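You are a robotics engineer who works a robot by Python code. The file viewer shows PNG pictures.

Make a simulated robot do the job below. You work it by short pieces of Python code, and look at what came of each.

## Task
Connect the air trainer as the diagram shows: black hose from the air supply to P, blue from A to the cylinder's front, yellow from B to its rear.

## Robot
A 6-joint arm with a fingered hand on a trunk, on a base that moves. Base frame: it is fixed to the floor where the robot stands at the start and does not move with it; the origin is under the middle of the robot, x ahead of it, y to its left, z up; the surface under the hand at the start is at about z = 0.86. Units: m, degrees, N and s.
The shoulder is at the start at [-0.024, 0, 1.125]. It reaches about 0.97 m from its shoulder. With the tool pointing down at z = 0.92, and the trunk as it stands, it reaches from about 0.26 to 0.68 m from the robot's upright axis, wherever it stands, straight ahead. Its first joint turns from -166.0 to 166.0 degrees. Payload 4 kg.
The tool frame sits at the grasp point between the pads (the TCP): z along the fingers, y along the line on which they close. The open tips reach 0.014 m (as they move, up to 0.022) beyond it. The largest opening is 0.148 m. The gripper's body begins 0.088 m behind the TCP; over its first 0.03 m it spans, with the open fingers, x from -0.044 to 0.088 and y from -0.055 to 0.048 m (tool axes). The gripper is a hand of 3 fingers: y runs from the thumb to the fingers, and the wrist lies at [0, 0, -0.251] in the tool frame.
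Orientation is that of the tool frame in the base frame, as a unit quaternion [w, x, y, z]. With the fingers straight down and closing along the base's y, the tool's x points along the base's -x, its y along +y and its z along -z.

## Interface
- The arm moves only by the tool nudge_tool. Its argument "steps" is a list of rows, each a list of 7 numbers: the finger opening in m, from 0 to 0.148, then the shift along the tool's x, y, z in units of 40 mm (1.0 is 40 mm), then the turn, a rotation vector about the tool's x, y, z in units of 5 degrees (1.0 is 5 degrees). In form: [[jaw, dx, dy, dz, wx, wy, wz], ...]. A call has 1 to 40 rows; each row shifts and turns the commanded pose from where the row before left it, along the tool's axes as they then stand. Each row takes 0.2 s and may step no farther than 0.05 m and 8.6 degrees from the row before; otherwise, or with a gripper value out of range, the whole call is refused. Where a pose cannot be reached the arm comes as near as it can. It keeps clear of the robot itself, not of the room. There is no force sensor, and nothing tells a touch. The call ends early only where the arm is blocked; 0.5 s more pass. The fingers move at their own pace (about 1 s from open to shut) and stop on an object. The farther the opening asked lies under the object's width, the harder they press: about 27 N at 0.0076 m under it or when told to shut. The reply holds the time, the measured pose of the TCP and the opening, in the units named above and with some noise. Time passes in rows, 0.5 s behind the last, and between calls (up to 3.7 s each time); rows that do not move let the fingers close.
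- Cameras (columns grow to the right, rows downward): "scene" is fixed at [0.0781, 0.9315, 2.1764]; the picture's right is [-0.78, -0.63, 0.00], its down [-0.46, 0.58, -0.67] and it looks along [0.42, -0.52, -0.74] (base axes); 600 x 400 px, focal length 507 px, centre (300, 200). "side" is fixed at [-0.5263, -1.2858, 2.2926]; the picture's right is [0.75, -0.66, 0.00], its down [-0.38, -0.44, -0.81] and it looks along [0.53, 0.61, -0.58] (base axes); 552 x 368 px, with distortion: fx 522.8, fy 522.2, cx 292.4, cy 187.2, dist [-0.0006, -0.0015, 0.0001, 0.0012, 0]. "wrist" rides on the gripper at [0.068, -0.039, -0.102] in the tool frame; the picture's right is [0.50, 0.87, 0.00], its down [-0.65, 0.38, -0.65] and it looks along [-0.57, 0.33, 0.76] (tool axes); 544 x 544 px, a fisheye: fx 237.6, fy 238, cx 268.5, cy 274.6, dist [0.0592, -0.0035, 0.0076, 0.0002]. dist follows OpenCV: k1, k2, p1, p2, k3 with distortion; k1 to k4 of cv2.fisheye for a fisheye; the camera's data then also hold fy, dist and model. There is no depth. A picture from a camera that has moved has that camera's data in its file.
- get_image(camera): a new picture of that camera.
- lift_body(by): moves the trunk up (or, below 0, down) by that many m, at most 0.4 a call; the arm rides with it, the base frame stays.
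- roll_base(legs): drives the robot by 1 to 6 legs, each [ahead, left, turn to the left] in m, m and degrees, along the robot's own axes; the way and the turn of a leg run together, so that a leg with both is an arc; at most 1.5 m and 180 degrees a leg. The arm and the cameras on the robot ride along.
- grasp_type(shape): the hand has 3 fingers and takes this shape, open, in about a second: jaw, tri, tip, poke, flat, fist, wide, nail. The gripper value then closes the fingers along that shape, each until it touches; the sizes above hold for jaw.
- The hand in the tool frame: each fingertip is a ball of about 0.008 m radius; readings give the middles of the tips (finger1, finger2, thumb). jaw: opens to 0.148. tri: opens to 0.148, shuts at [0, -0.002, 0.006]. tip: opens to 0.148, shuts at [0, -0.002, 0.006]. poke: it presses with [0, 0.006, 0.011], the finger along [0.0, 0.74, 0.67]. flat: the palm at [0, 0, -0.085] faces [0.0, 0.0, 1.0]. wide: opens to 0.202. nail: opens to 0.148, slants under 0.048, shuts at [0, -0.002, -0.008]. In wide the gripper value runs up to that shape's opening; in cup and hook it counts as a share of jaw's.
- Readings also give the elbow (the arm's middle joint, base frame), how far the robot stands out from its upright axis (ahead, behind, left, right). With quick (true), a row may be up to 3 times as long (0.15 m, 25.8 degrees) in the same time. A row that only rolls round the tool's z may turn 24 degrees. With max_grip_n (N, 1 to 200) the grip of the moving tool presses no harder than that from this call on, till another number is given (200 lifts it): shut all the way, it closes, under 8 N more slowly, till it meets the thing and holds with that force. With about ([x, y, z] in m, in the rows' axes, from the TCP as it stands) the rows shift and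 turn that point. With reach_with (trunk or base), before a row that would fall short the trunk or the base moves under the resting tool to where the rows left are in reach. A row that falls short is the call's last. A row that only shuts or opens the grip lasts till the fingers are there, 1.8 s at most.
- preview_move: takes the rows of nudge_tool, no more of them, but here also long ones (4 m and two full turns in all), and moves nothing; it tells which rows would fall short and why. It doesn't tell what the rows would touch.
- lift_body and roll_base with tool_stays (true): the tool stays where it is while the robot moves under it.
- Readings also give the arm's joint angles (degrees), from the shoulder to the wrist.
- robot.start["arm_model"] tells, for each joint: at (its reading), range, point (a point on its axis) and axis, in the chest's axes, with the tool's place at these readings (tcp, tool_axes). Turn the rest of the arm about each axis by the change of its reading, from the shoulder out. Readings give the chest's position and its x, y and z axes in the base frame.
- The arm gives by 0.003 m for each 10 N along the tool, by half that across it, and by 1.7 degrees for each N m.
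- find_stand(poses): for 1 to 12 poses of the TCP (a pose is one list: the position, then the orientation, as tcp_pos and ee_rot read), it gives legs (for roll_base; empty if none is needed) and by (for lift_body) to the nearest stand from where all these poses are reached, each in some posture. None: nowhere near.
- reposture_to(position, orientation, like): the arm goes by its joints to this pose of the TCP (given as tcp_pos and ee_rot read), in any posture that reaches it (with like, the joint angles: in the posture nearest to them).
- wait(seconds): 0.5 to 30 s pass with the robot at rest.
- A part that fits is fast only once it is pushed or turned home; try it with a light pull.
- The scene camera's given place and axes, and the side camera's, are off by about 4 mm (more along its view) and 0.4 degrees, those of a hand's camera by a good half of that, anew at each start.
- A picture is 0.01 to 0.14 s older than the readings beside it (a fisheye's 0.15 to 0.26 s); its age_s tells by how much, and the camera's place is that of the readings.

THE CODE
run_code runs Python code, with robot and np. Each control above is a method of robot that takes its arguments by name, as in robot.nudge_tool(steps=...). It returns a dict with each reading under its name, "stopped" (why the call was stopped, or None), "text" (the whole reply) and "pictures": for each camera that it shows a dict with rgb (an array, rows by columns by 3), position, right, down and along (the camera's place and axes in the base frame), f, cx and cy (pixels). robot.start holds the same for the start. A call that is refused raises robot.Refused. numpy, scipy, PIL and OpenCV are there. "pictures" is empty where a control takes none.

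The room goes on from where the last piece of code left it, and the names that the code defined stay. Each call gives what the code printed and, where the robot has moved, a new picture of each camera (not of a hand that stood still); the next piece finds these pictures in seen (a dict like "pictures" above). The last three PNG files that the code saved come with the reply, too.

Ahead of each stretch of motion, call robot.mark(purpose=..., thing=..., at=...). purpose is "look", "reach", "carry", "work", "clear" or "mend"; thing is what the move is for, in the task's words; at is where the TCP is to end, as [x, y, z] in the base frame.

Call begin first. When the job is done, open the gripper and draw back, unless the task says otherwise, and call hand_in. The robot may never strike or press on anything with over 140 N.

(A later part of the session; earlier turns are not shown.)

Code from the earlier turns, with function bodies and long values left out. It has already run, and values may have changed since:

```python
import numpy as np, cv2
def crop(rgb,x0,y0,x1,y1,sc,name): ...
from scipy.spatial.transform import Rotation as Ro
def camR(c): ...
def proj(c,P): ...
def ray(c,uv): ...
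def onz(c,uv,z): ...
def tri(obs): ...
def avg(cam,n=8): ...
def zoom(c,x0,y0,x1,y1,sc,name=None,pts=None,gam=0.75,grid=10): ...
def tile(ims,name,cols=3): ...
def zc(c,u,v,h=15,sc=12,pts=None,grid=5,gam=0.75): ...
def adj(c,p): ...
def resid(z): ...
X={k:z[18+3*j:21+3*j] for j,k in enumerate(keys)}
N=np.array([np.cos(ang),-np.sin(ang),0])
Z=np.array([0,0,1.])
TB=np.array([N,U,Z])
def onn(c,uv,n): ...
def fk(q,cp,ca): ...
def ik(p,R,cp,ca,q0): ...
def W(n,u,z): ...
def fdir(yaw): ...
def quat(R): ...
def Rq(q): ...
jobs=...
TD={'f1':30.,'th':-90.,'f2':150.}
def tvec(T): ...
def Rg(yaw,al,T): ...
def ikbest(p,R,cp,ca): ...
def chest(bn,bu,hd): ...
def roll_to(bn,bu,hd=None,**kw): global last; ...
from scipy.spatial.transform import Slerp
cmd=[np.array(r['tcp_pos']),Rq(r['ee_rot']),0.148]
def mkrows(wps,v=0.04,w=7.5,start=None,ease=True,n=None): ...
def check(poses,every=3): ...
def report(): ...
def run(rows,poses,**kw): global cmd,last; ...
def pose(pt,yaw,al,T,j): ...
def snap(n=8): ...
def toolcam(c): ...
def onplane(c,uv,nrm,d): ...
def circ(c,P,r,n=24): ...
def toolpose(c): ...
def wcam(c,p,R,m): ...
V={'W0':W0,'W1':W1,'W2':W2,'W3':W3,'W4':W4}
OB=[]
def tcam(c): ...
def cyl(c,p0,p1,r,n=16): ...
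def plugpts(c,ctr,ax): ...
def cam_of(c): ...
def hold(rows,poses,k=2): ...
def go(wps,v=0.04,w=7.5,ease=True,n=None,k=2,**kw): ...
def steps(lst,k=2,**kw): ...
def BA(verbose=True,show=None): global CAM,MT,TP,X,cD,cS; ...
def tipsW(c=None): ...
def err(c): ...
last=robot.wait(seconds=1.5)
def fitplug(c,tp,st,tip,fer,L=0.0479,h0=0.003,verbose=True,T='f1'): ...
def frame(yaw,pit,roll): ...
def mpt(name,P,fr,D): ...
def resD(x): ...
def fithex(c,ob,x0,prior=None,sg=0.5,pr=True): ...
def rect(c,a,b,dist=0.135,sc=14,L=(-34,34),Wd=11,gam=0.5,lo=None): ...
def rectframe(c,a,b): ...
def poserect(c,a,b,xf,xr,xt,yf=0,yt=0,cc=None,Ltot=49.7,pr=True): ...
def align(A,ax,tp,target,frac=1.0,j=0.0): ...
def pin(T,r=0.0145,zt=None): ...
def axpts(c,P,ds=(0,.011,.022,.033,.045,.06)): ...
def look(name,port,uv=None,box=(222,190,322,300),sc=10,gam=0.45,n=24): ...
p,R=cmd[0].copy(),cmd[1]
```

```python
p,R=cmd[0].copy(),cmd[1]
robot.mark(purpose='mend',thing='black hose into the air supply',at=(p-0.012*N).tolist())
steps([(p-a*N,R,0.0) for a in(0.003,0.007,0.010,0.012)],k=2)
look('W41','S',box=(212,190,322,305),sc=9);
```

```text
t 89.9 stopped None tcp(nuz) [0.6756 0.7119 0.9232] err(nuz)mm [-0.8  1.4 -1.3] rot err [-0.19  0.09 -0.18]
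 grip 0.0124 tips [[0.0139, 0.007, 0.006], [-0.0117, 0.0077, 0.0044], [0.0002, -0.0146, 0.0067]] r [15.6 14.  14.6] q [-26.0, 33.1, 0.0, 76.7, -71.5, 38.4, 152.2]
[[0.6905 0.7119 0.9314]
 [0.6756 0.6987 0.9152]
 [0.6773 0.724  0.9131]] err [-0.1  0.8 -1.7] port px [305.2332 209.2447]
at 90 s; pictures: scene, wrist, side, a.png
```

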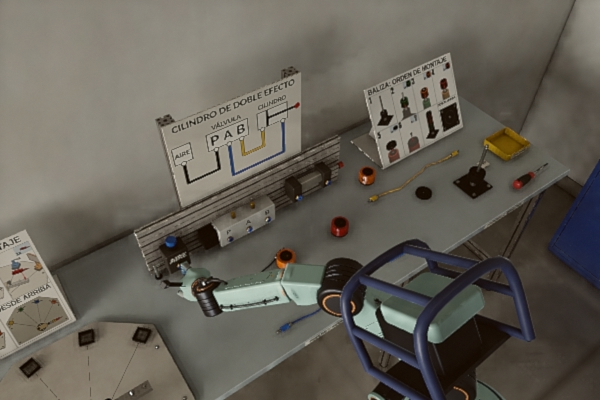

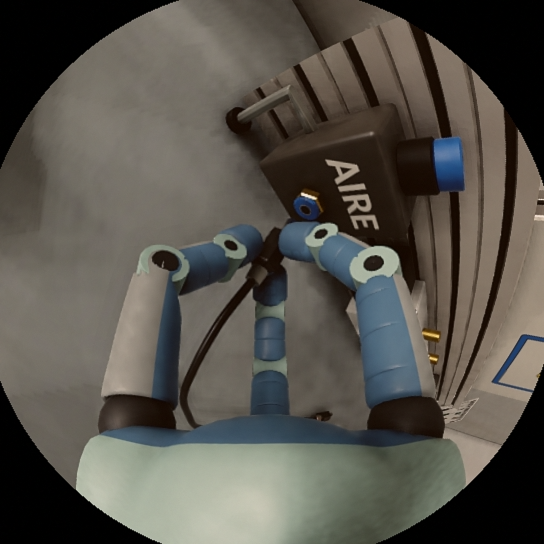

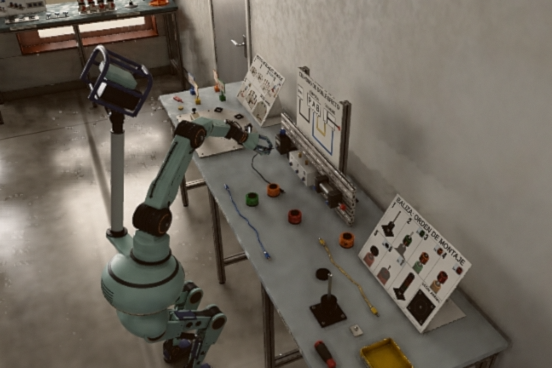

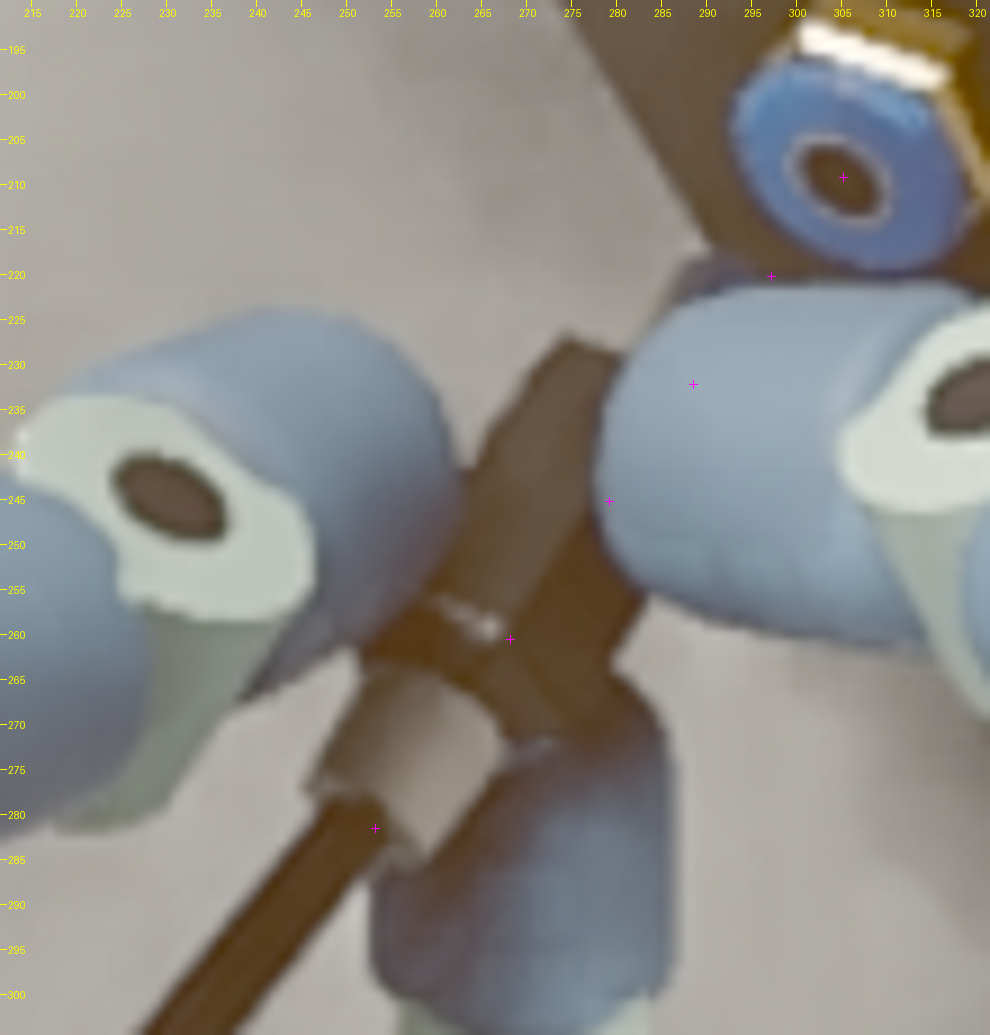

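```python
V['W41']=W41; OB.append(('W41','S',(304.7,209.5),0.3))
BA(show=['S'])
c=CAM['W41']
tile([rect(c,(291,220.5),(251.5,281),sc=18,L=(-28,28),Wd=11,gam=0.4),rect(CAM['W5'],(281,224.7),(232,280),sc=18,L=(-28,28),Wd=11,gam=0.4)],'a.png',cols=1)
p,R=TP['W41']; ft=np.array([TB@(p+R@np.array(f)) for f in last['fingertips']]); print(ft)
for zz in(.914,.916,.918,.920,.922): print(zz,TB@onz(c,(291,220),zz),TB@onz(c,(251.5,281),zz))
```

```text
mount [-0.8195 -0.4562  0.7895  2.7294  0.0034 -3.0749] sd [0.7505 0.4955 0.8833 1.8692 2.1529 1.947 ] rms 0.4489441248907195
W29 [ 0.8  0.2  0.3 -0.  -0.1  0.1]
W30 [-0.3 -1.   0.5 -0.1 -0.1 -0.2]
W41 [ 0.2 -0.1  0.2 -0.  -0.1 -0. ]
S [0.7228 0.7106 0.9198] [0.6 0.5 0.6]
[[0.6907 0.7119 0.9316]
 [0.6758 0.6987 0.9154]
 [0.6775 0.724  0.9133]]
0.914 [0.7131 0.7103 0.914 ] [0.665  0.7073 0.914 ]
0.916 [0.7113 0.7117 0.916 ] [0.6641 0.7088 0.916 ]
0.918 [0.7095 0.7131 0.918 ] [0.6633 0.7102 0.918 ]
0.92 [0.7077 0.7145 0.92  ] [0.6625 0.7117 0.92  ]
0.922 [0.7059 0.7159 0.922 ] [0.6616 0.7131 0.922 ]
at 90 s; pictures: a.png
```

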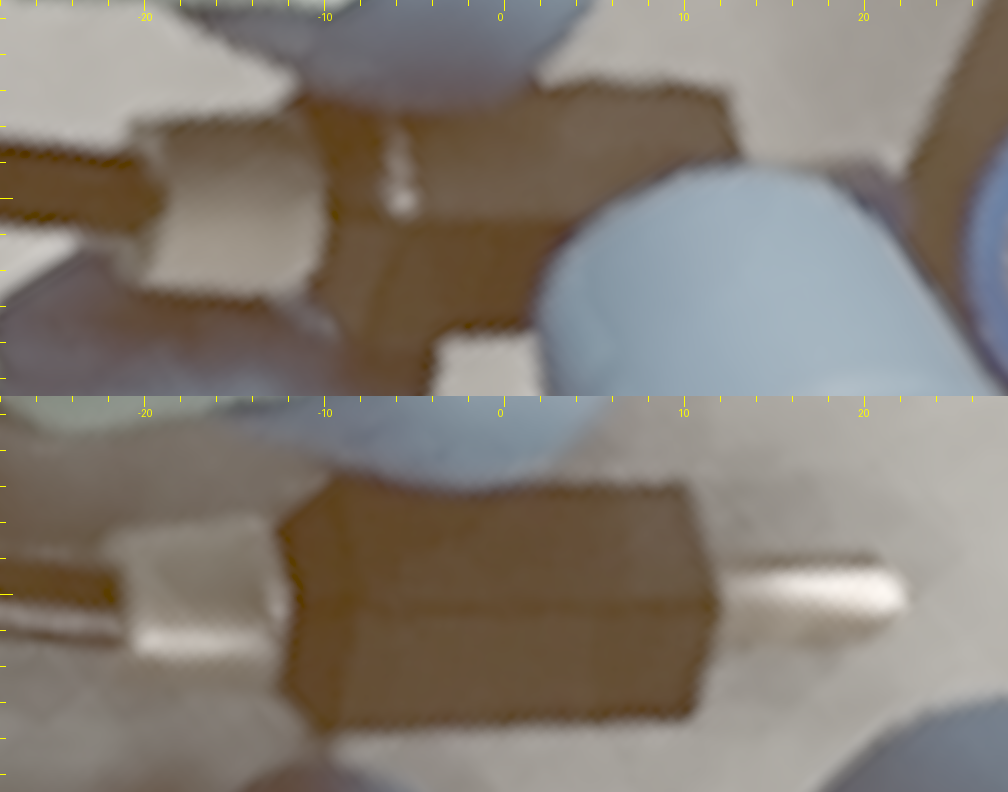

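```python
A=W(0.7104,0.7121,0.9173); ax=frame(1.5,-2.4,0)[0]
w,_=align(A,ax,TP['W41'],X['S']-0.006*N)
p,R=w[0],w[1]
robot.mark(purpose='work',thing='black hose into the air supply',at=(p+0.0205*N).tolist())
steps([((cmd[0]+p)/2,Slerp([0,1],Ro.from_matrix([cmd[1],R]))(0.5).as_matrix(),0.0)]+[(p+a*N,R,0.0) for a in(0,0.003,0.006,0.009,0.012,0.015,0.018,0.0205)],k=2)
look('W42','S',box=(212,190,322,305),sc=9);
```

```text
t 92.2 stopped None tcp(nuz) [0.6994 0.7112 0.9252] err(nuz)mm [-3.6  1.3 -0.4] rot err [-0.01 -0.   -0.1 ]
 grip 0.0123 tips [[0.012, 0.0066, 0.0051], [-0.0124, 0.0054, 0.0051], [0.0002, -0.0146, 0.0067]] r [13.7 13.5 14.6] q [-25.1, 36.0, 0.0, 72.3, -73.6, 39.2, 153.5]
[[0.7113 0.7101 0.9332]
 [0.6982 0.6995 0.9156]
 [0.7011 0.723  0.9154]] err [-3.8  0.4 -0.5] port px [282.2808 231.8687]
at 92 s; pictures: scene, wrist, side, a.png
```

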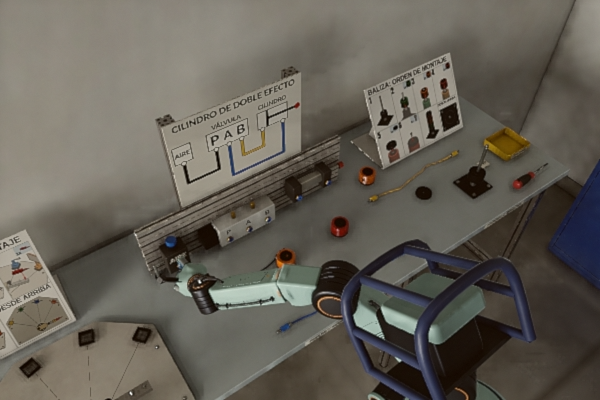

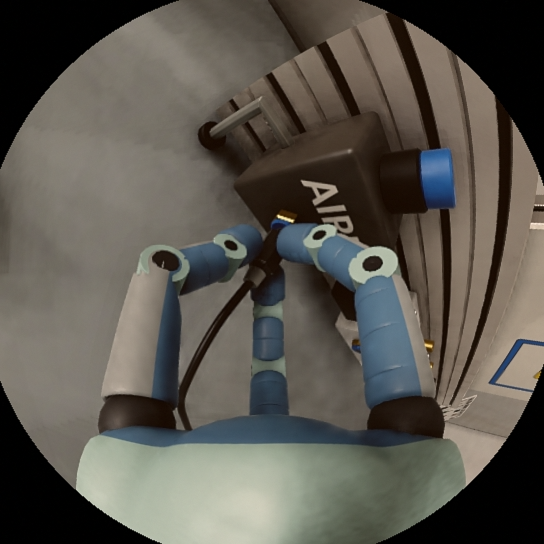

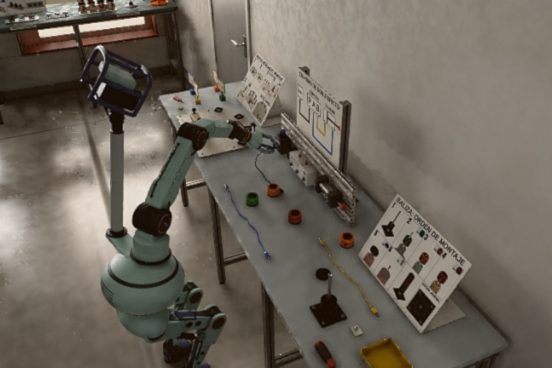

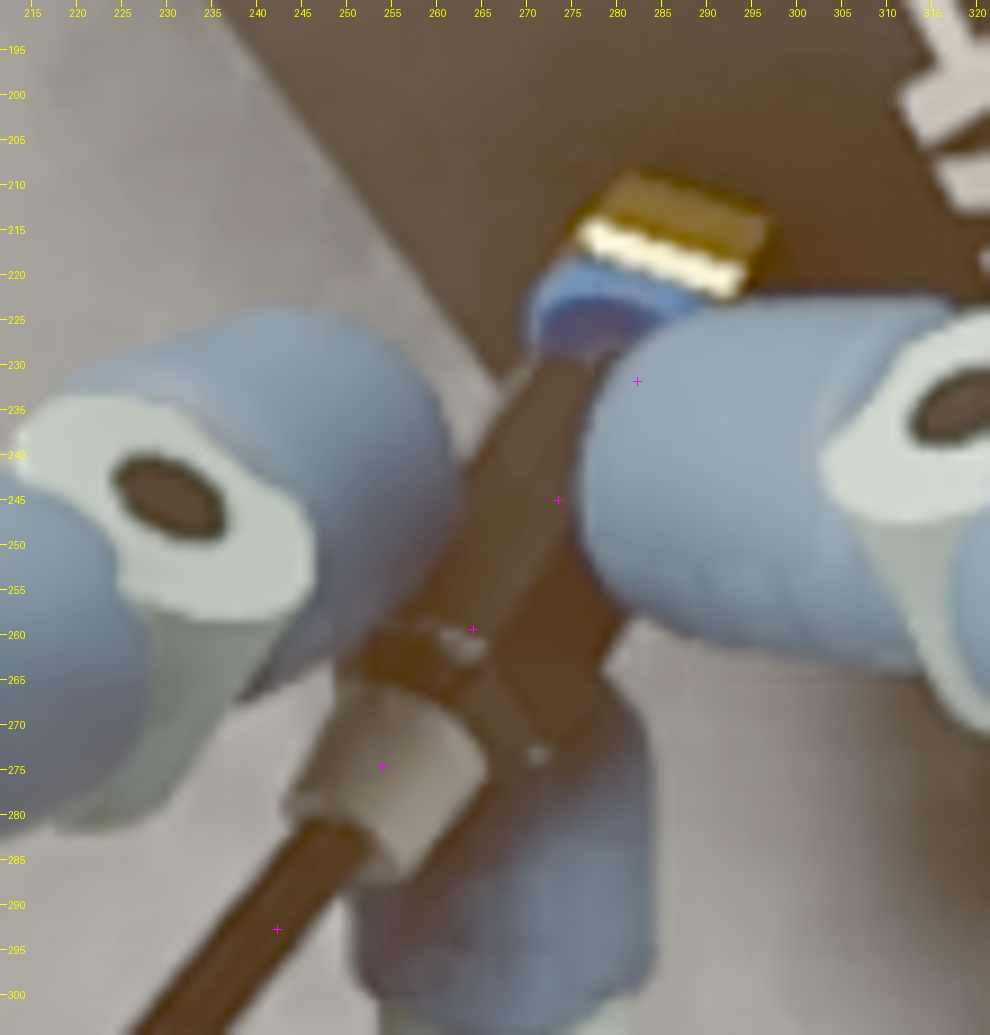

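```python
p,R=cmd[0].copy(),cmd[1]; P_press=p.copy()
robot.mark(purpose='work',thing='black hose into the air supply',at=(p-0.008*N).tolist())
steps([(p-a*N,R,0.0) for a in(0.003,0.006,0.008)],k=2)
look('W43','S',box=(212,190,322,305),sc=9);
```

```text
t 93.3 stopped None tcp(nuz) [0.6974 0.7109 0.9253] err(nuz)mm [ 2.4  1.  -0.3] rot err [-0.15 -0.08 -0.29]
 grip 0.0122 tips [[0.0134, 0.0055, 0.0064], [-0.0108, 0.0061, 0.0046], [0.0003, -0.0137, 0.0051]] r [14.5 12.4 13.7] q [-25.4, 35.5, 0.0, 73.3, -74.5, 39.3, 154.8]
[[0.7114 0.7115 0.9325]
 [0.6974 0.6995 0.9167]
 [0.6986 0.7221 0.9162]] err [ 2.8  0.2 -1.1] port px [283.7891 229.9159]
at 93 s; pictures: scene, wrist, side, a.png
```

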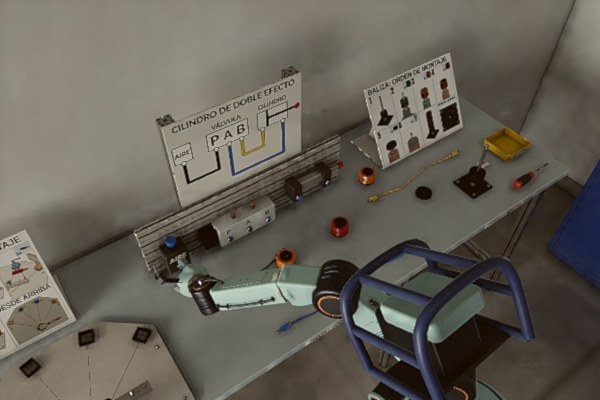

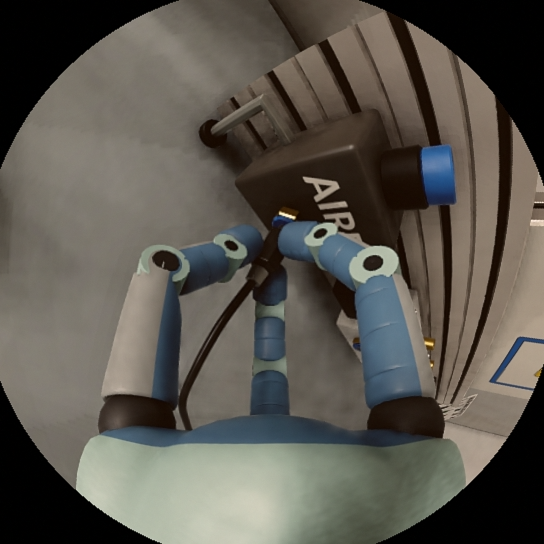

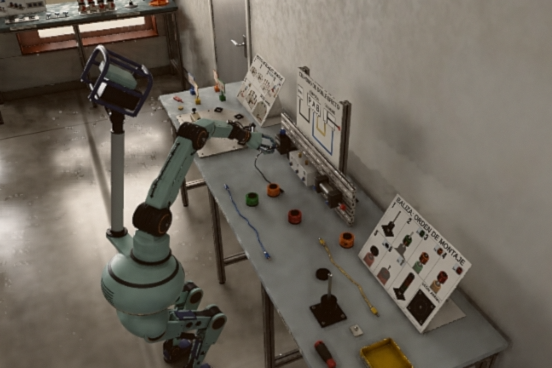

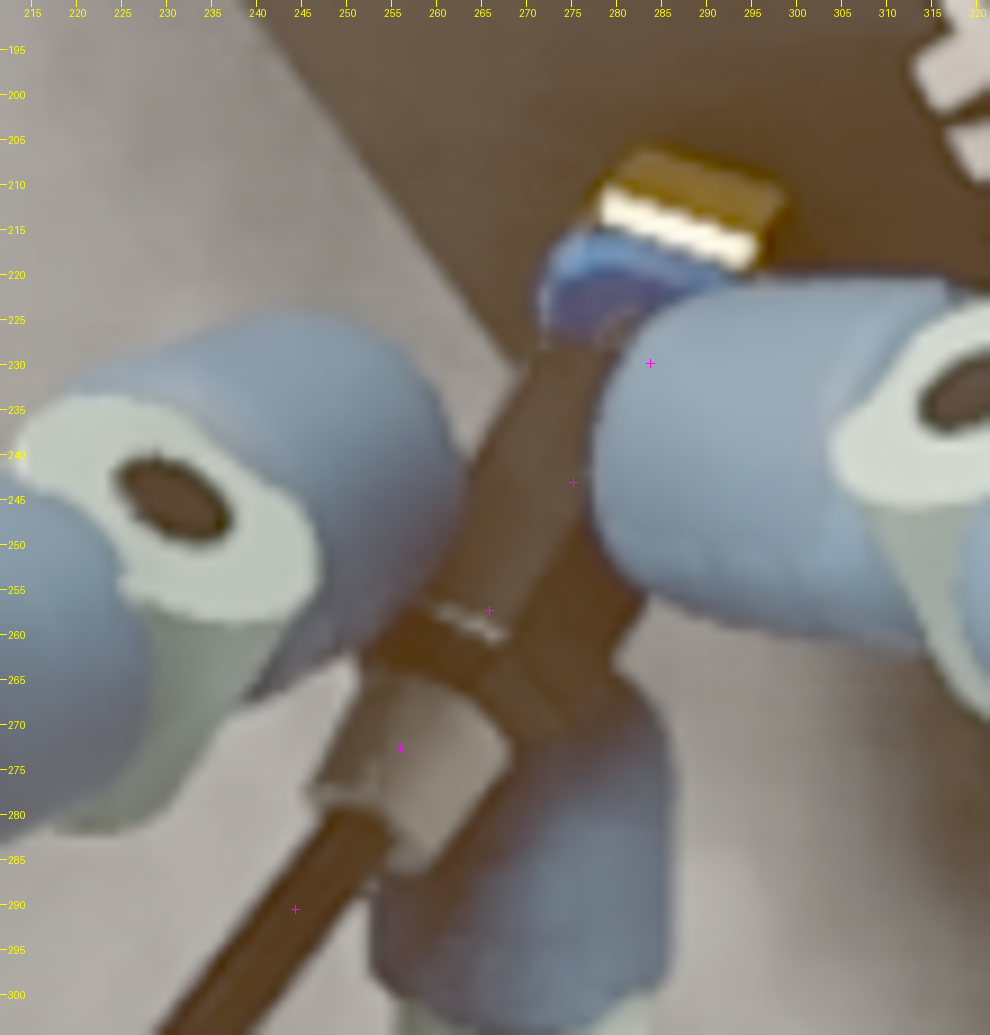

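```python
p,R=cmd[0].copy(),cmd[1]
robot.mark(purpose='work',thing='black hose into the air supply',at=(p-0.002*N).tolist())
steps([(p-0.002*N,R,0.0)],k=2)
look('W44','S',box=(212,190,322,305),sc=9);
```

```text
t 94.0 stopped None tcp(nuz) [0.6949 0.7109 0.9247] err(nuz)mm [ 1.9  1.  -0.9] rot err [ 0.03 -0.1  -0.07]
 grip 0.0118 tips [[0.0134, 0.0055, 0.0064], [-0.0108, 0.0061, 0.0046], [0.0001, -0.0124, 0.0066]] r [14.5 12.4 12.4] q [-25.5, 35.2, 0.0, 73.9, -74.9, 39.3, 155.3]
[[0.7085 0.7118 0.9319]
 [0.6945 0.6999 0.9161]
 [0.6972 0.7212 0.9151]] err [ 1.9  0.6 -1.7] port px [287.0643 227.1013]
at 94 s; pictures: scene, wrist, side, a.png
```

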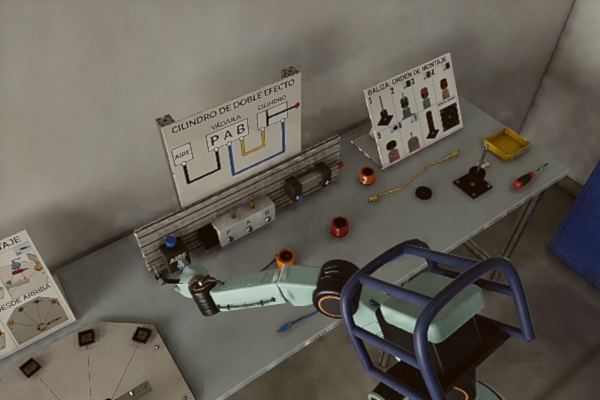

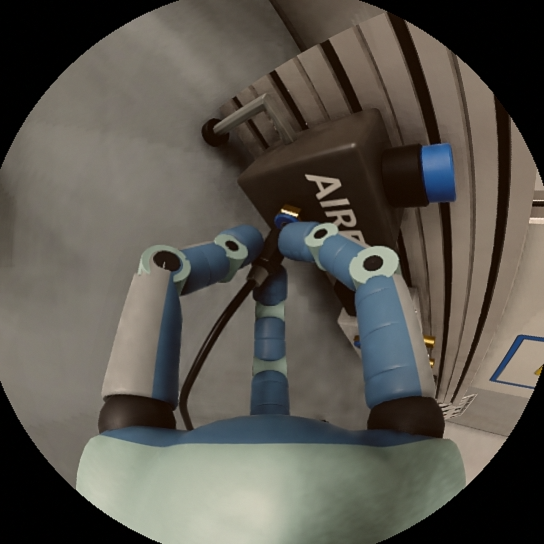

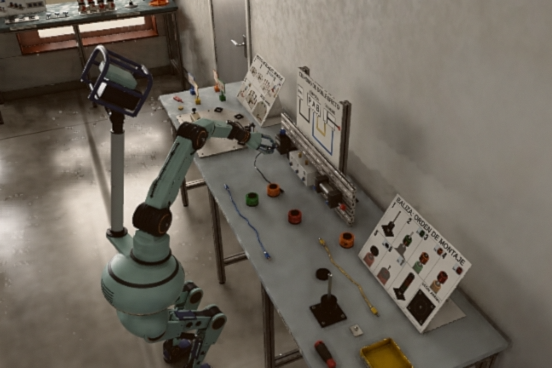

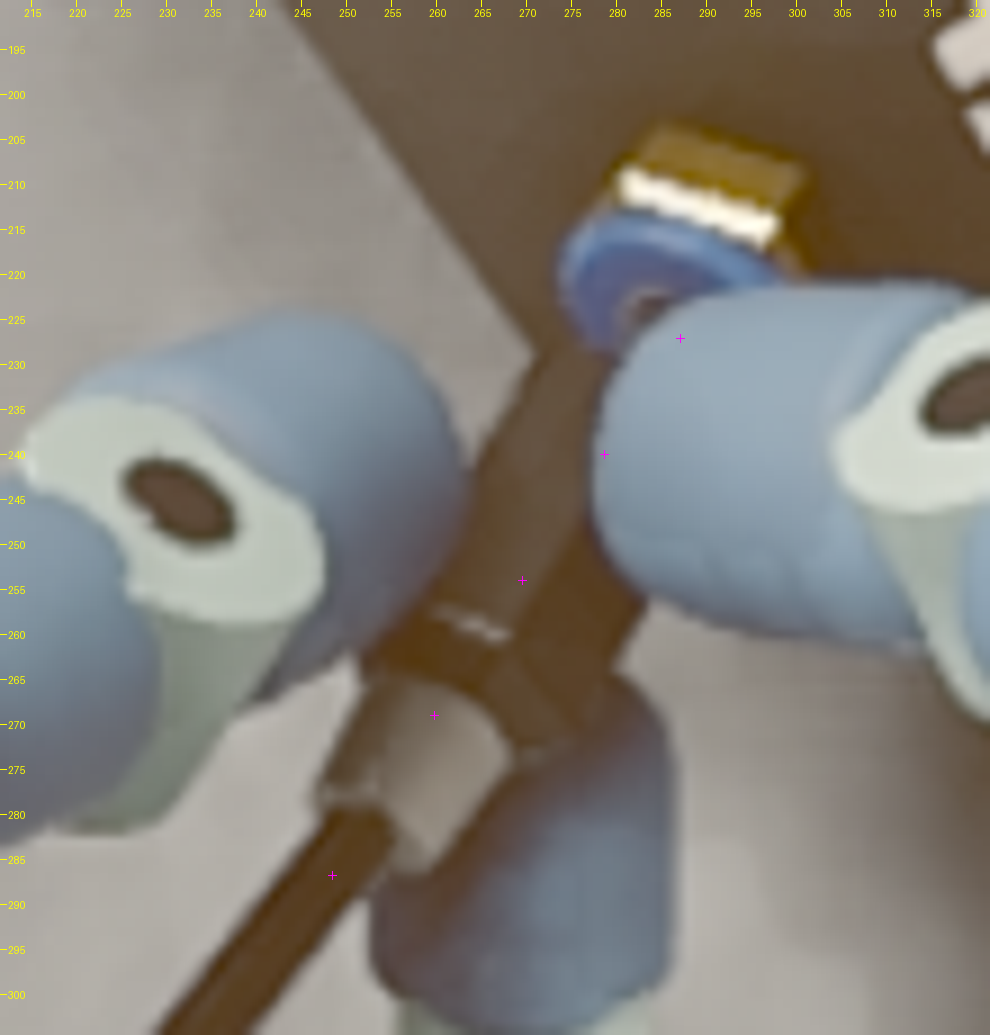

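```python
p,R=cmd[0].copy(),cmd[1]
robot.mark(purpose='work',thing='black hose into the air supply',at=(p+0.016*N).tolist())
steps([(p+a*N,R,0.0) for a in(0.002,0.005,0.008,0.011,0.0135,0.016)],k=2,max_grip_n=25)
look('W45','S',box=(212,190,322,305),sc=9);
```

```text
t 95.7 stopped None tcp(nuz) [0.7006 0.7112 0.9261] err(nuz)mm [-8.4  1.3  0.5] rot err [-0.02 -0.09  0.03]
 grip 0.0137 tips [[0.0103, 0.0057, 0.004], [-0.0118, 0.0037, 0.0053], [-0.0002, -0.0125, 0.0052]] r [11.8 12.4 12.5] q [-25.0, 36.3, 0.0, 71.5, -73.0, 39.1, 152.7]
[[0.7109 0.7106 0.9328]
 [0.6998 0.7018 0.9156]
 [0.7017 0.7215 0.9173]] err [-8.2  0.9 -0.1] port px [280.99   234.3733]
at 96 s; pictures: scene, wrist, side, a.png
```

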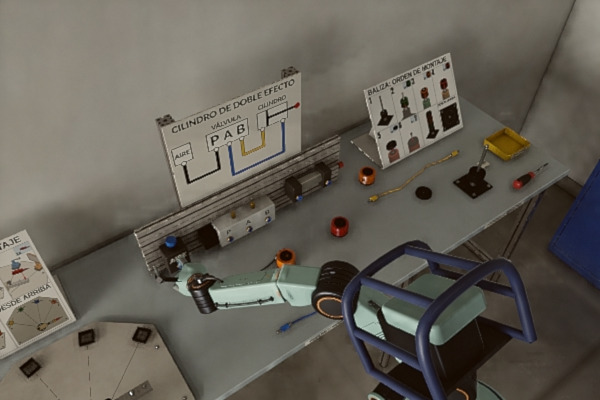

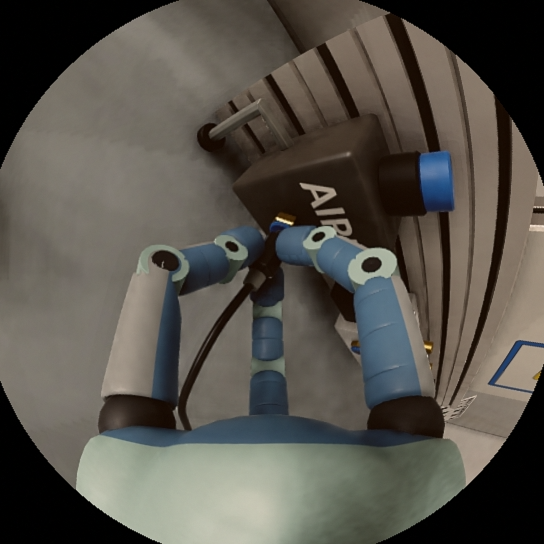

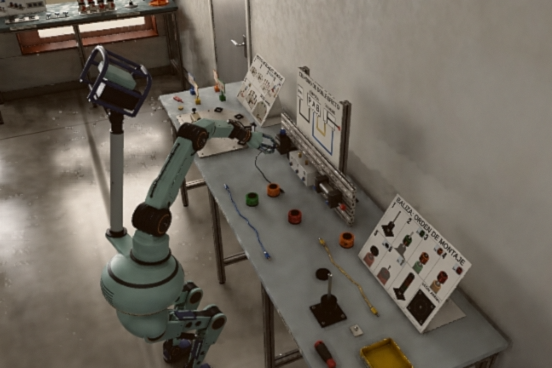

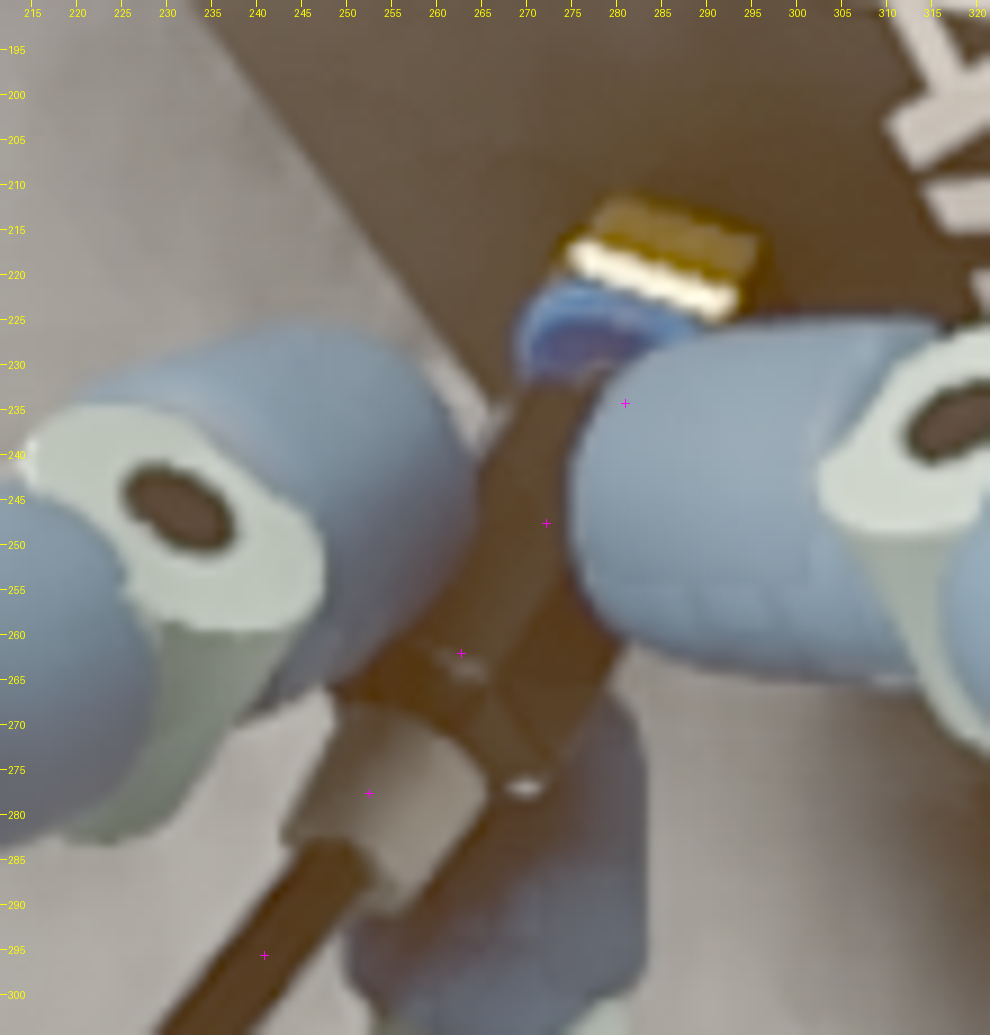

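```python
def gray(c): return cv2.cvtColor(c['f32'].astype(np.float32),cv2.COLOR_RGB2GRAY)
def track(c0,c1,box,rng=22,up=8):
    x0,y0,x1,y1=box
    a=cv2.resize(gray(c0)[y0:y1,x0:x1],None,fx=up,fy=up,interpolation=cv2.INTER_CUBIC)
    b=cv2.resize(gray(c1)[y0-rng:y1+rng,x0-rng:x1+rng],None,fx=up,fy=up,interpolation=cv2.INTER_CUBIC)
    m=cv2.matchTemplate(b,a,cv2.TM_CCOEFF_NORMED); _,v,_,l=cv2.minMaxLoc(m); return np.array(l)/up-rng,v
NUT=(272,208,298,224); FER=(240,268,262,294)
ax2=proj(cam_of(W45),X['S']+0.001*N)-proj(cam_of(W45),X['S']); print('px per mm',ax2)
def gauge(c,ref=None):
    ref=ref or W45; a,v=track(ref,c,NUT); b,w=track(ref,c,FER,8); k=ax2/(ax2@ax2)
    return a@k,(a-b)@k,a,b
for nm in('W42','W43','W44'): print(nm,gauge(globals()[nm]))
p0,R=cmd[0].copy(),cmd[1]; LOG=[]
robot.mark(purpose='work',thing='black hose into the air supply',at=(p0-0.015*N).tolist())
for back in(8,10,11.5,13,14.5,16):
    steps([(p0-(back-1)*1e-3*N,R,0.0),(p0-back*1e-3*N,R,0.0)] if back==8 else [(p0-back*1e-3*N,R,0.0)],k=2)
    c=snap(12); h,o,a,b=gauge(c); LOG.append((back,h,o,c)); print('>>> back',back,'hand moved %.2f plug out %.2f'%(h,o),a,b)
    if o>1.6: break
```

```text
px per mm [ 0.7664 -1.1601]
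W42 (np.float64(1.8711963216822034), np.float64(0.22093745081637756), array([ 1.125, -2.375]), array([ 0.  , -2.75]))
W43 (np.float64(4.491144362021037), np.float64(1.125176502863063), array([ 2.625, -5.75 ]), array([ 2.625, -3.875]))
W44 (np.float64(6.95697101888856), np.float64(3.641921637581442), array([ 5.25 , -8.125]), array([ 2.875, -3.625]))
t 96.6 stopped None tcp(nuz) [0.7002 0.7124 0.9244] err(nuz)mm [-0.8  2.4 -1.2] rot err [-0.07 -0.08  0.13]
 grip 0.013 tips [[0.0111, 0.0056, 0.0047], [-0.0118, 0.0037, 0.0053], [-0.0002, -0.0125, 0.0052]] r [12.4 12.4 12.5] q [-25.2, 35.9, 0.0, 72.4, -74.0, 39.1, 153.9]
>>> back 8 hand moved 0.77 plug out 0.25 [ 0.25  -1.125] [ 0.75  -0.375]
t 97.3 stopped None tcp(nuz) [0.6998 0.7122 0.9241] err(nuz)mm [ 0.8  2.2 -1.5] rot err [ 0.01 -0.23  0.06]
 grip 0.0135 tips [[0.0111, 0.0056, 0.0047], [-0.0102, 0.005, 0.0049], [-0.0002, -0.0125, 0.0052]] r [12.4 11.4 12.5] q [-25.2, 35.8, 0.0, 72.7, -74.5, 39.1, 154.4]
>>> back 10 hand moved 1.50 plug out 0.45 [ 0.75 -2.  ] [ 1.5  -0.75]
t 98.0 stopped None tcp(nuz) [0.6995 0.7112 0.9257] err(nuz)mm [2.  1.3 0.1] rot err [ 0.14 -0.29  0.13]
 grip 0.0134 tips [[0.0111, 0.0056, 0.0047], [-0.0102, 0.005, 0.0049], [-0.0002, -0.0125, 0.0052]] r [12.4 11.4 12.5] q [-25.2, 35.7, 0.0, 73.0, -74.7, 39.0, 154.6]
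>>> back 11.5 hand moved 1.92 plug out 0.50 [ 0.875 -2.625] [ 1.875 -1.125]
t 98.7 stopped None tcp(nuz) [0.6989 0.7113 0.9257] err(nuz)mm [2.9 1.3 0.1] rot err [ 0.14 -0.29  0.13]
 grip 0.0134 tips [[0.0111, 0.0056, 0.0047], [-0.0107, 0.0055, 0.0051], [-0.0002, -0.0125, 0.0052]] r [12.4 12.  12.5] q [-25.3, 35.6, 0.0, 73.1, -74.8, 39.1, 154.8]
>>> back 13 hand moved 2.47 plug out 0.83 [ 1.5   -3.125] [ 2.25 -1.25]
t 99.4 stopped None tcp(nuz) [0.6968 0.7115 0.925 ] err(nuz)mm [ 2.3  1.5 -0.6] rot err [ 0.05 -0.33  0.08]
 grip 0.0134 tips [[0.0105, 0.0073, 0.0048], [-0.0123, 0.005, 0.0046], [-0.0002, -0.0125, 0.0052]] r [12.8 13.3 12.5] q [-25.5, 35.4, 0.0, 73.5, -74.8, 39.2, 155.1]
>>> back 14.5 hand moved 4.71 plug out 3.37 [ 3.75  -5.375] [ 1.875 -1.   ]
at 99 s; pictures: scene, wrist, side
```

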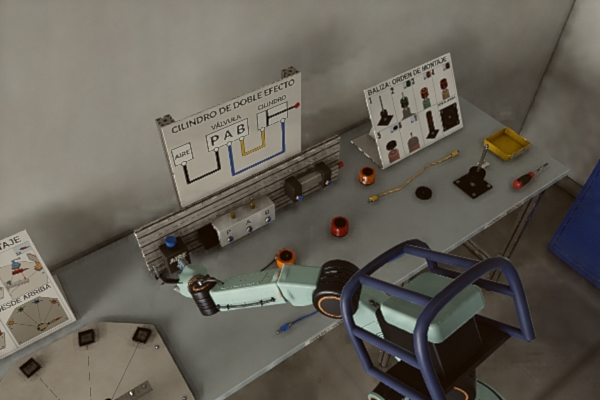

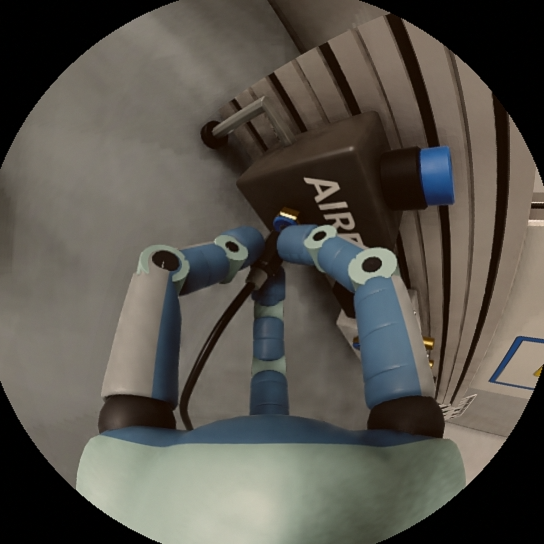

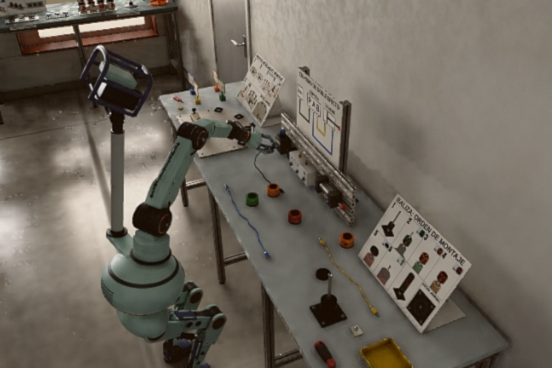

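```python
import inspect
robot.mark(purpose="work",thing="black hose plug into the air supply",at=(cmd[0]+0.0125*N).tolist())
p0,R0,_=cmd
steps([(p0+d*0.001*N,R0,0.0) for d in (3,6,9,11.5,12.5)],k=2)
c=look('W60','S'); print(gauge(c))
```

```text
t 100.9 stopped None tcp(nuz) [0.6996 0.7126 0.927 ] err(nuz)mm [-7.4  2.7  1.4] rot err [ 0.02 -0.04  0.18]
 grip 0.0138 tips [[0.0092, 0.0071, 0.0039], [-0.0129, 0.0042, 0.0058], [-0.0002, -0.0125, 0.0052]] r [11.6 13.6 12.5] q [-25.0, 36.2, 0.0, 71.8, -73.2, 39.0, 152.9]
[[0.71   0.7102 0.9333]
 [0.6993 0.7022 0.9155]
 [0.7012 0.7229 0.918 ]] err [-6.7  2.3  0.6] port px [281.6536 235.5284]
(np.float64(-0.27595377842346763), np.float64(0.4955252793211002), array([0.25 , 0.625]), array([-1.   ,  0.625]))
at 101 s; pictures: scene, wrist, side, a.png
```

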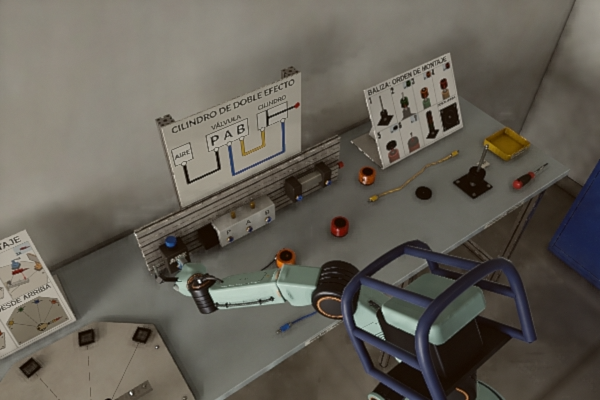

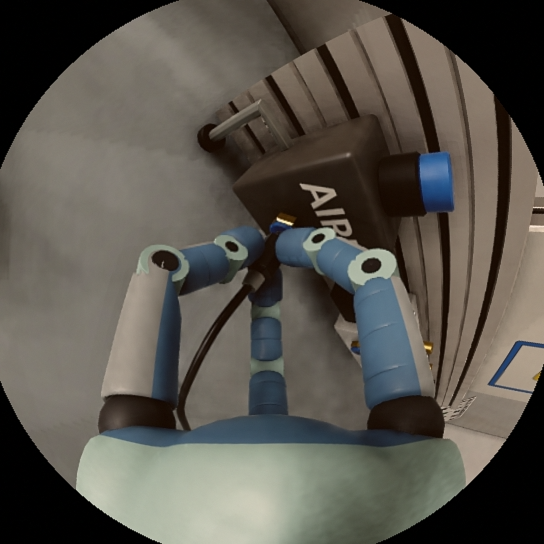

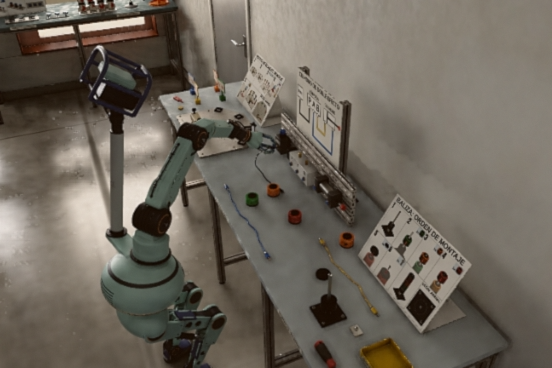

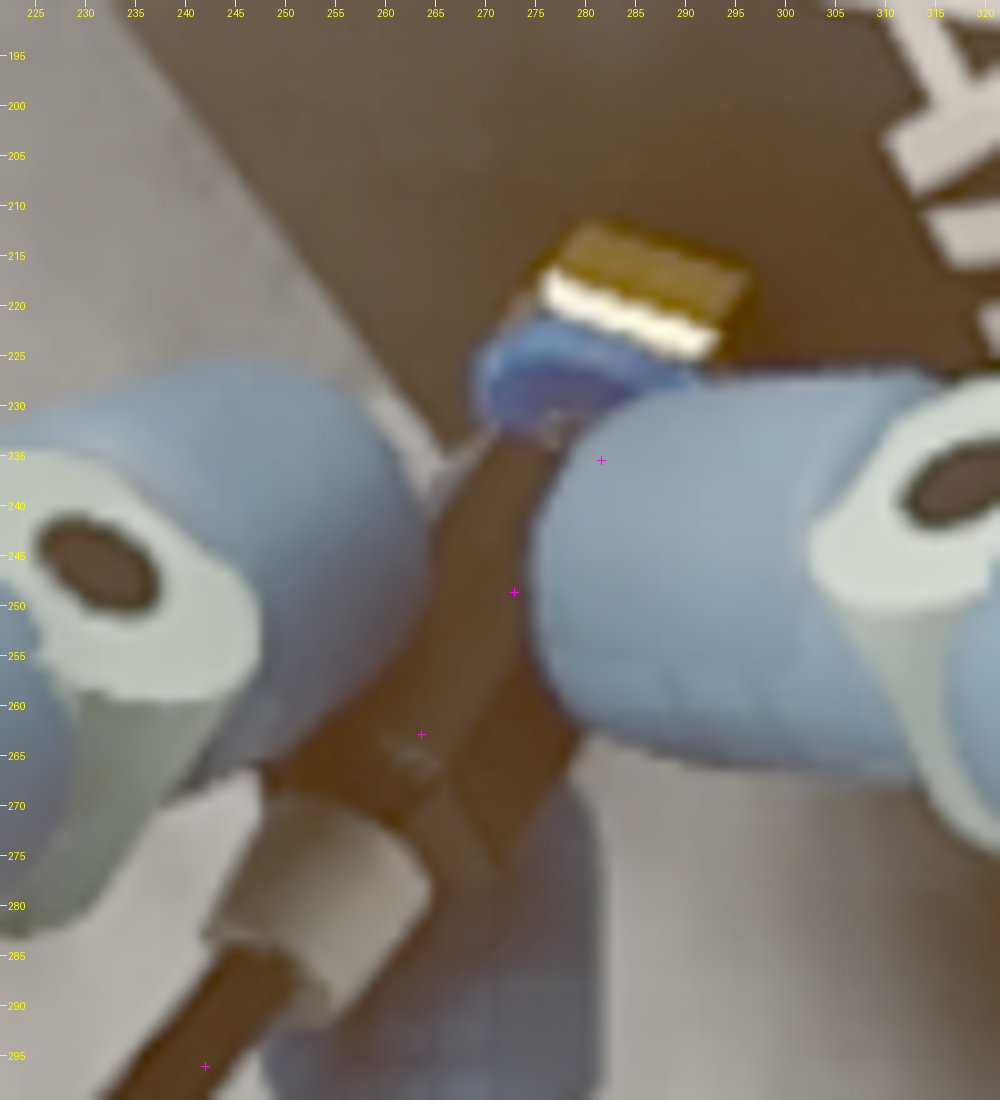

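```python
for k in ['W45','W52','W53','W54','W55','W56','W57','W58','W59']:
    if k in globals(): print(k,np.round(gauge(globals()[k])[:2],2), np.round(TB@toolpose(globals()[k])[0],4))
robot.mark(purpose="work",thing="black hose plug in the air supply: light pull",at=(cmd[0]-0.009*N).tolist())
p0,R0,_=cmd
steps([(p0-d*0.001*N,R0,0.0) for d in (3,6,8,9)],k=2)
c=look('W61','S'); print(gauge(c))
```

```text
W45 [0. 0.] [0.7008 0.7108 0.9255]
t 102.2 stopped None tcp(nuz) [0.6999 0.7106 0.9257] err(nuz)mm [2.  0.7 0.1] rot err [ 0.03 -0.42  0.2 ]
 grip 0.0133 tips [[0.0098, 0.0073, 0.0052], [-0.0124, 0.0052, 0.0049], [-0.0002, -0.0125, 0.0052]] r [12.2 13.4 12.5] q [-25.2, 35.7, 0.0, 72.9, -74.6, 39.0, 154.6]
[[0.7109 0.7089 0.9326]
 [0.6986 0.7001 0.9162]
 [0.7007 0.7215 0.9174]] err [1.7 0.8 0.1] port px [281.4433 233.178 ]
(np.float64(1.469312298550343), np.float64(0.9469618303850704), array([ 1.625, -1.375]), array([ 0.75 , -0.375]))
at 102 s; pictures: scene, wrist, side, a.png
```

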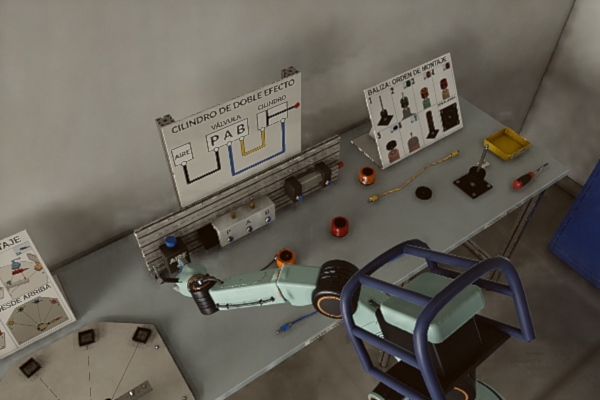

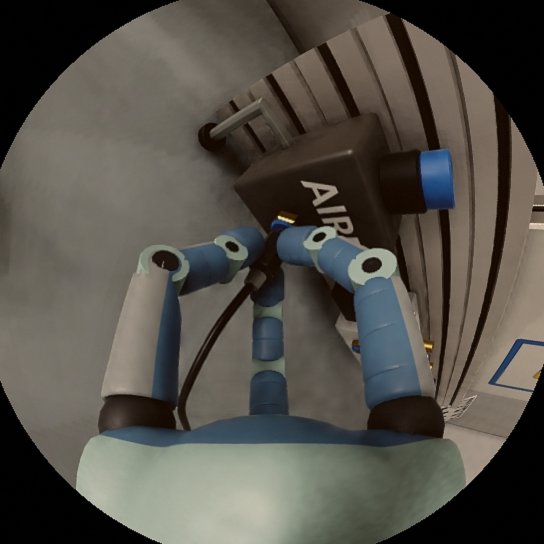

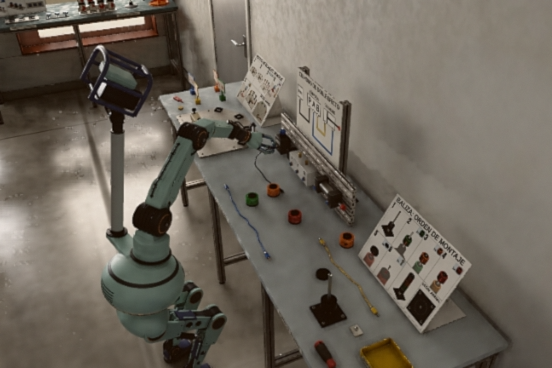

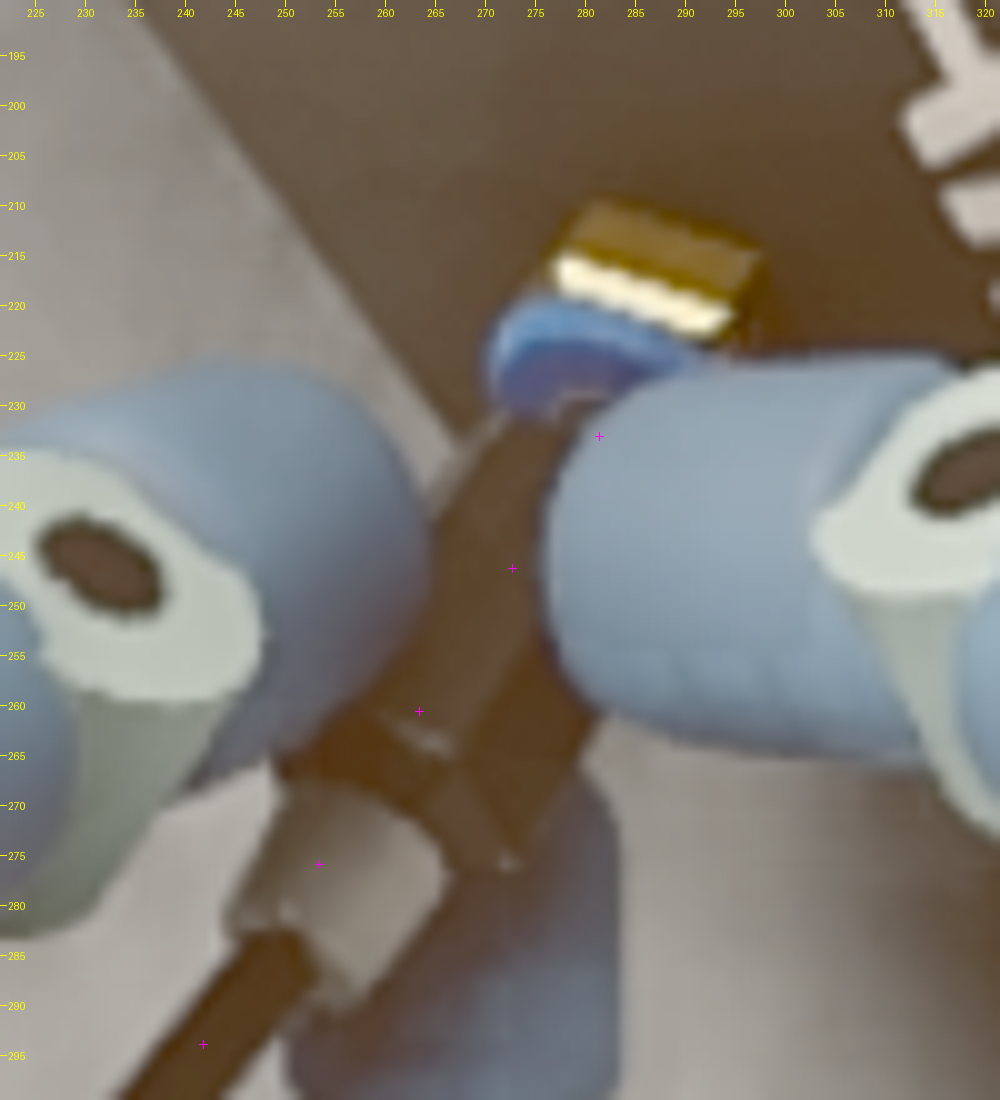

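```python
print(jobs, TD)
D=avg('side',24); S_=avg('scene',24)
def recam(c,name):
    o=dict(c); o.update({k:v for k,v in CAM[name].items() if k in('position','right','down','along')}); return o
D1=recam(D,'D0'); S1=recam(S_,'S0')
zoom(D1,240,140,310,210,12,'a.png',gam=0.6,grid=5,pts=proj(D1,[W(0.65,0.40,0.8675),W(0.587,0.427,0.861),X['S'],X['P']]))
zoom(S1,230,220,330,300,10,'b.png',gam=0.6,grid=5,pts=proj(S1,[W(0.65,0.40,0.8675),W(0.587,0.427,0.861),X['A'],X['P']]))
```

```text
{'kL': (0.656, 0.687, 0.87, 90), 'S': (0.705, 0.707, 0.921, 0), 'kR': (0.63, 0.38, 0.87, -90), 'P': (0.705, 0.538, 0.921, 0), 'bL': (0.403, 0.548, 0.87, 90), 'A': (0.705, 0.469, 0.921, 0), 'bR': (0.42, 0.15, 0.87, -90), 'Cf': (0.705, 0.16, 0.95, 0), 'yL': (0.635, 0.02, 0.87, 90), 'B': (0.705, 0.4, 0.921, 0), 'yR': (0.6, 0.05, 0.87, -90), 'Cr': (0.705, 0.279, 0.95, 0)} {'f1': 30.0, 'th': -90.0, 'f2': 150.0}
at 102 s; pictures: a.png, b.png
```

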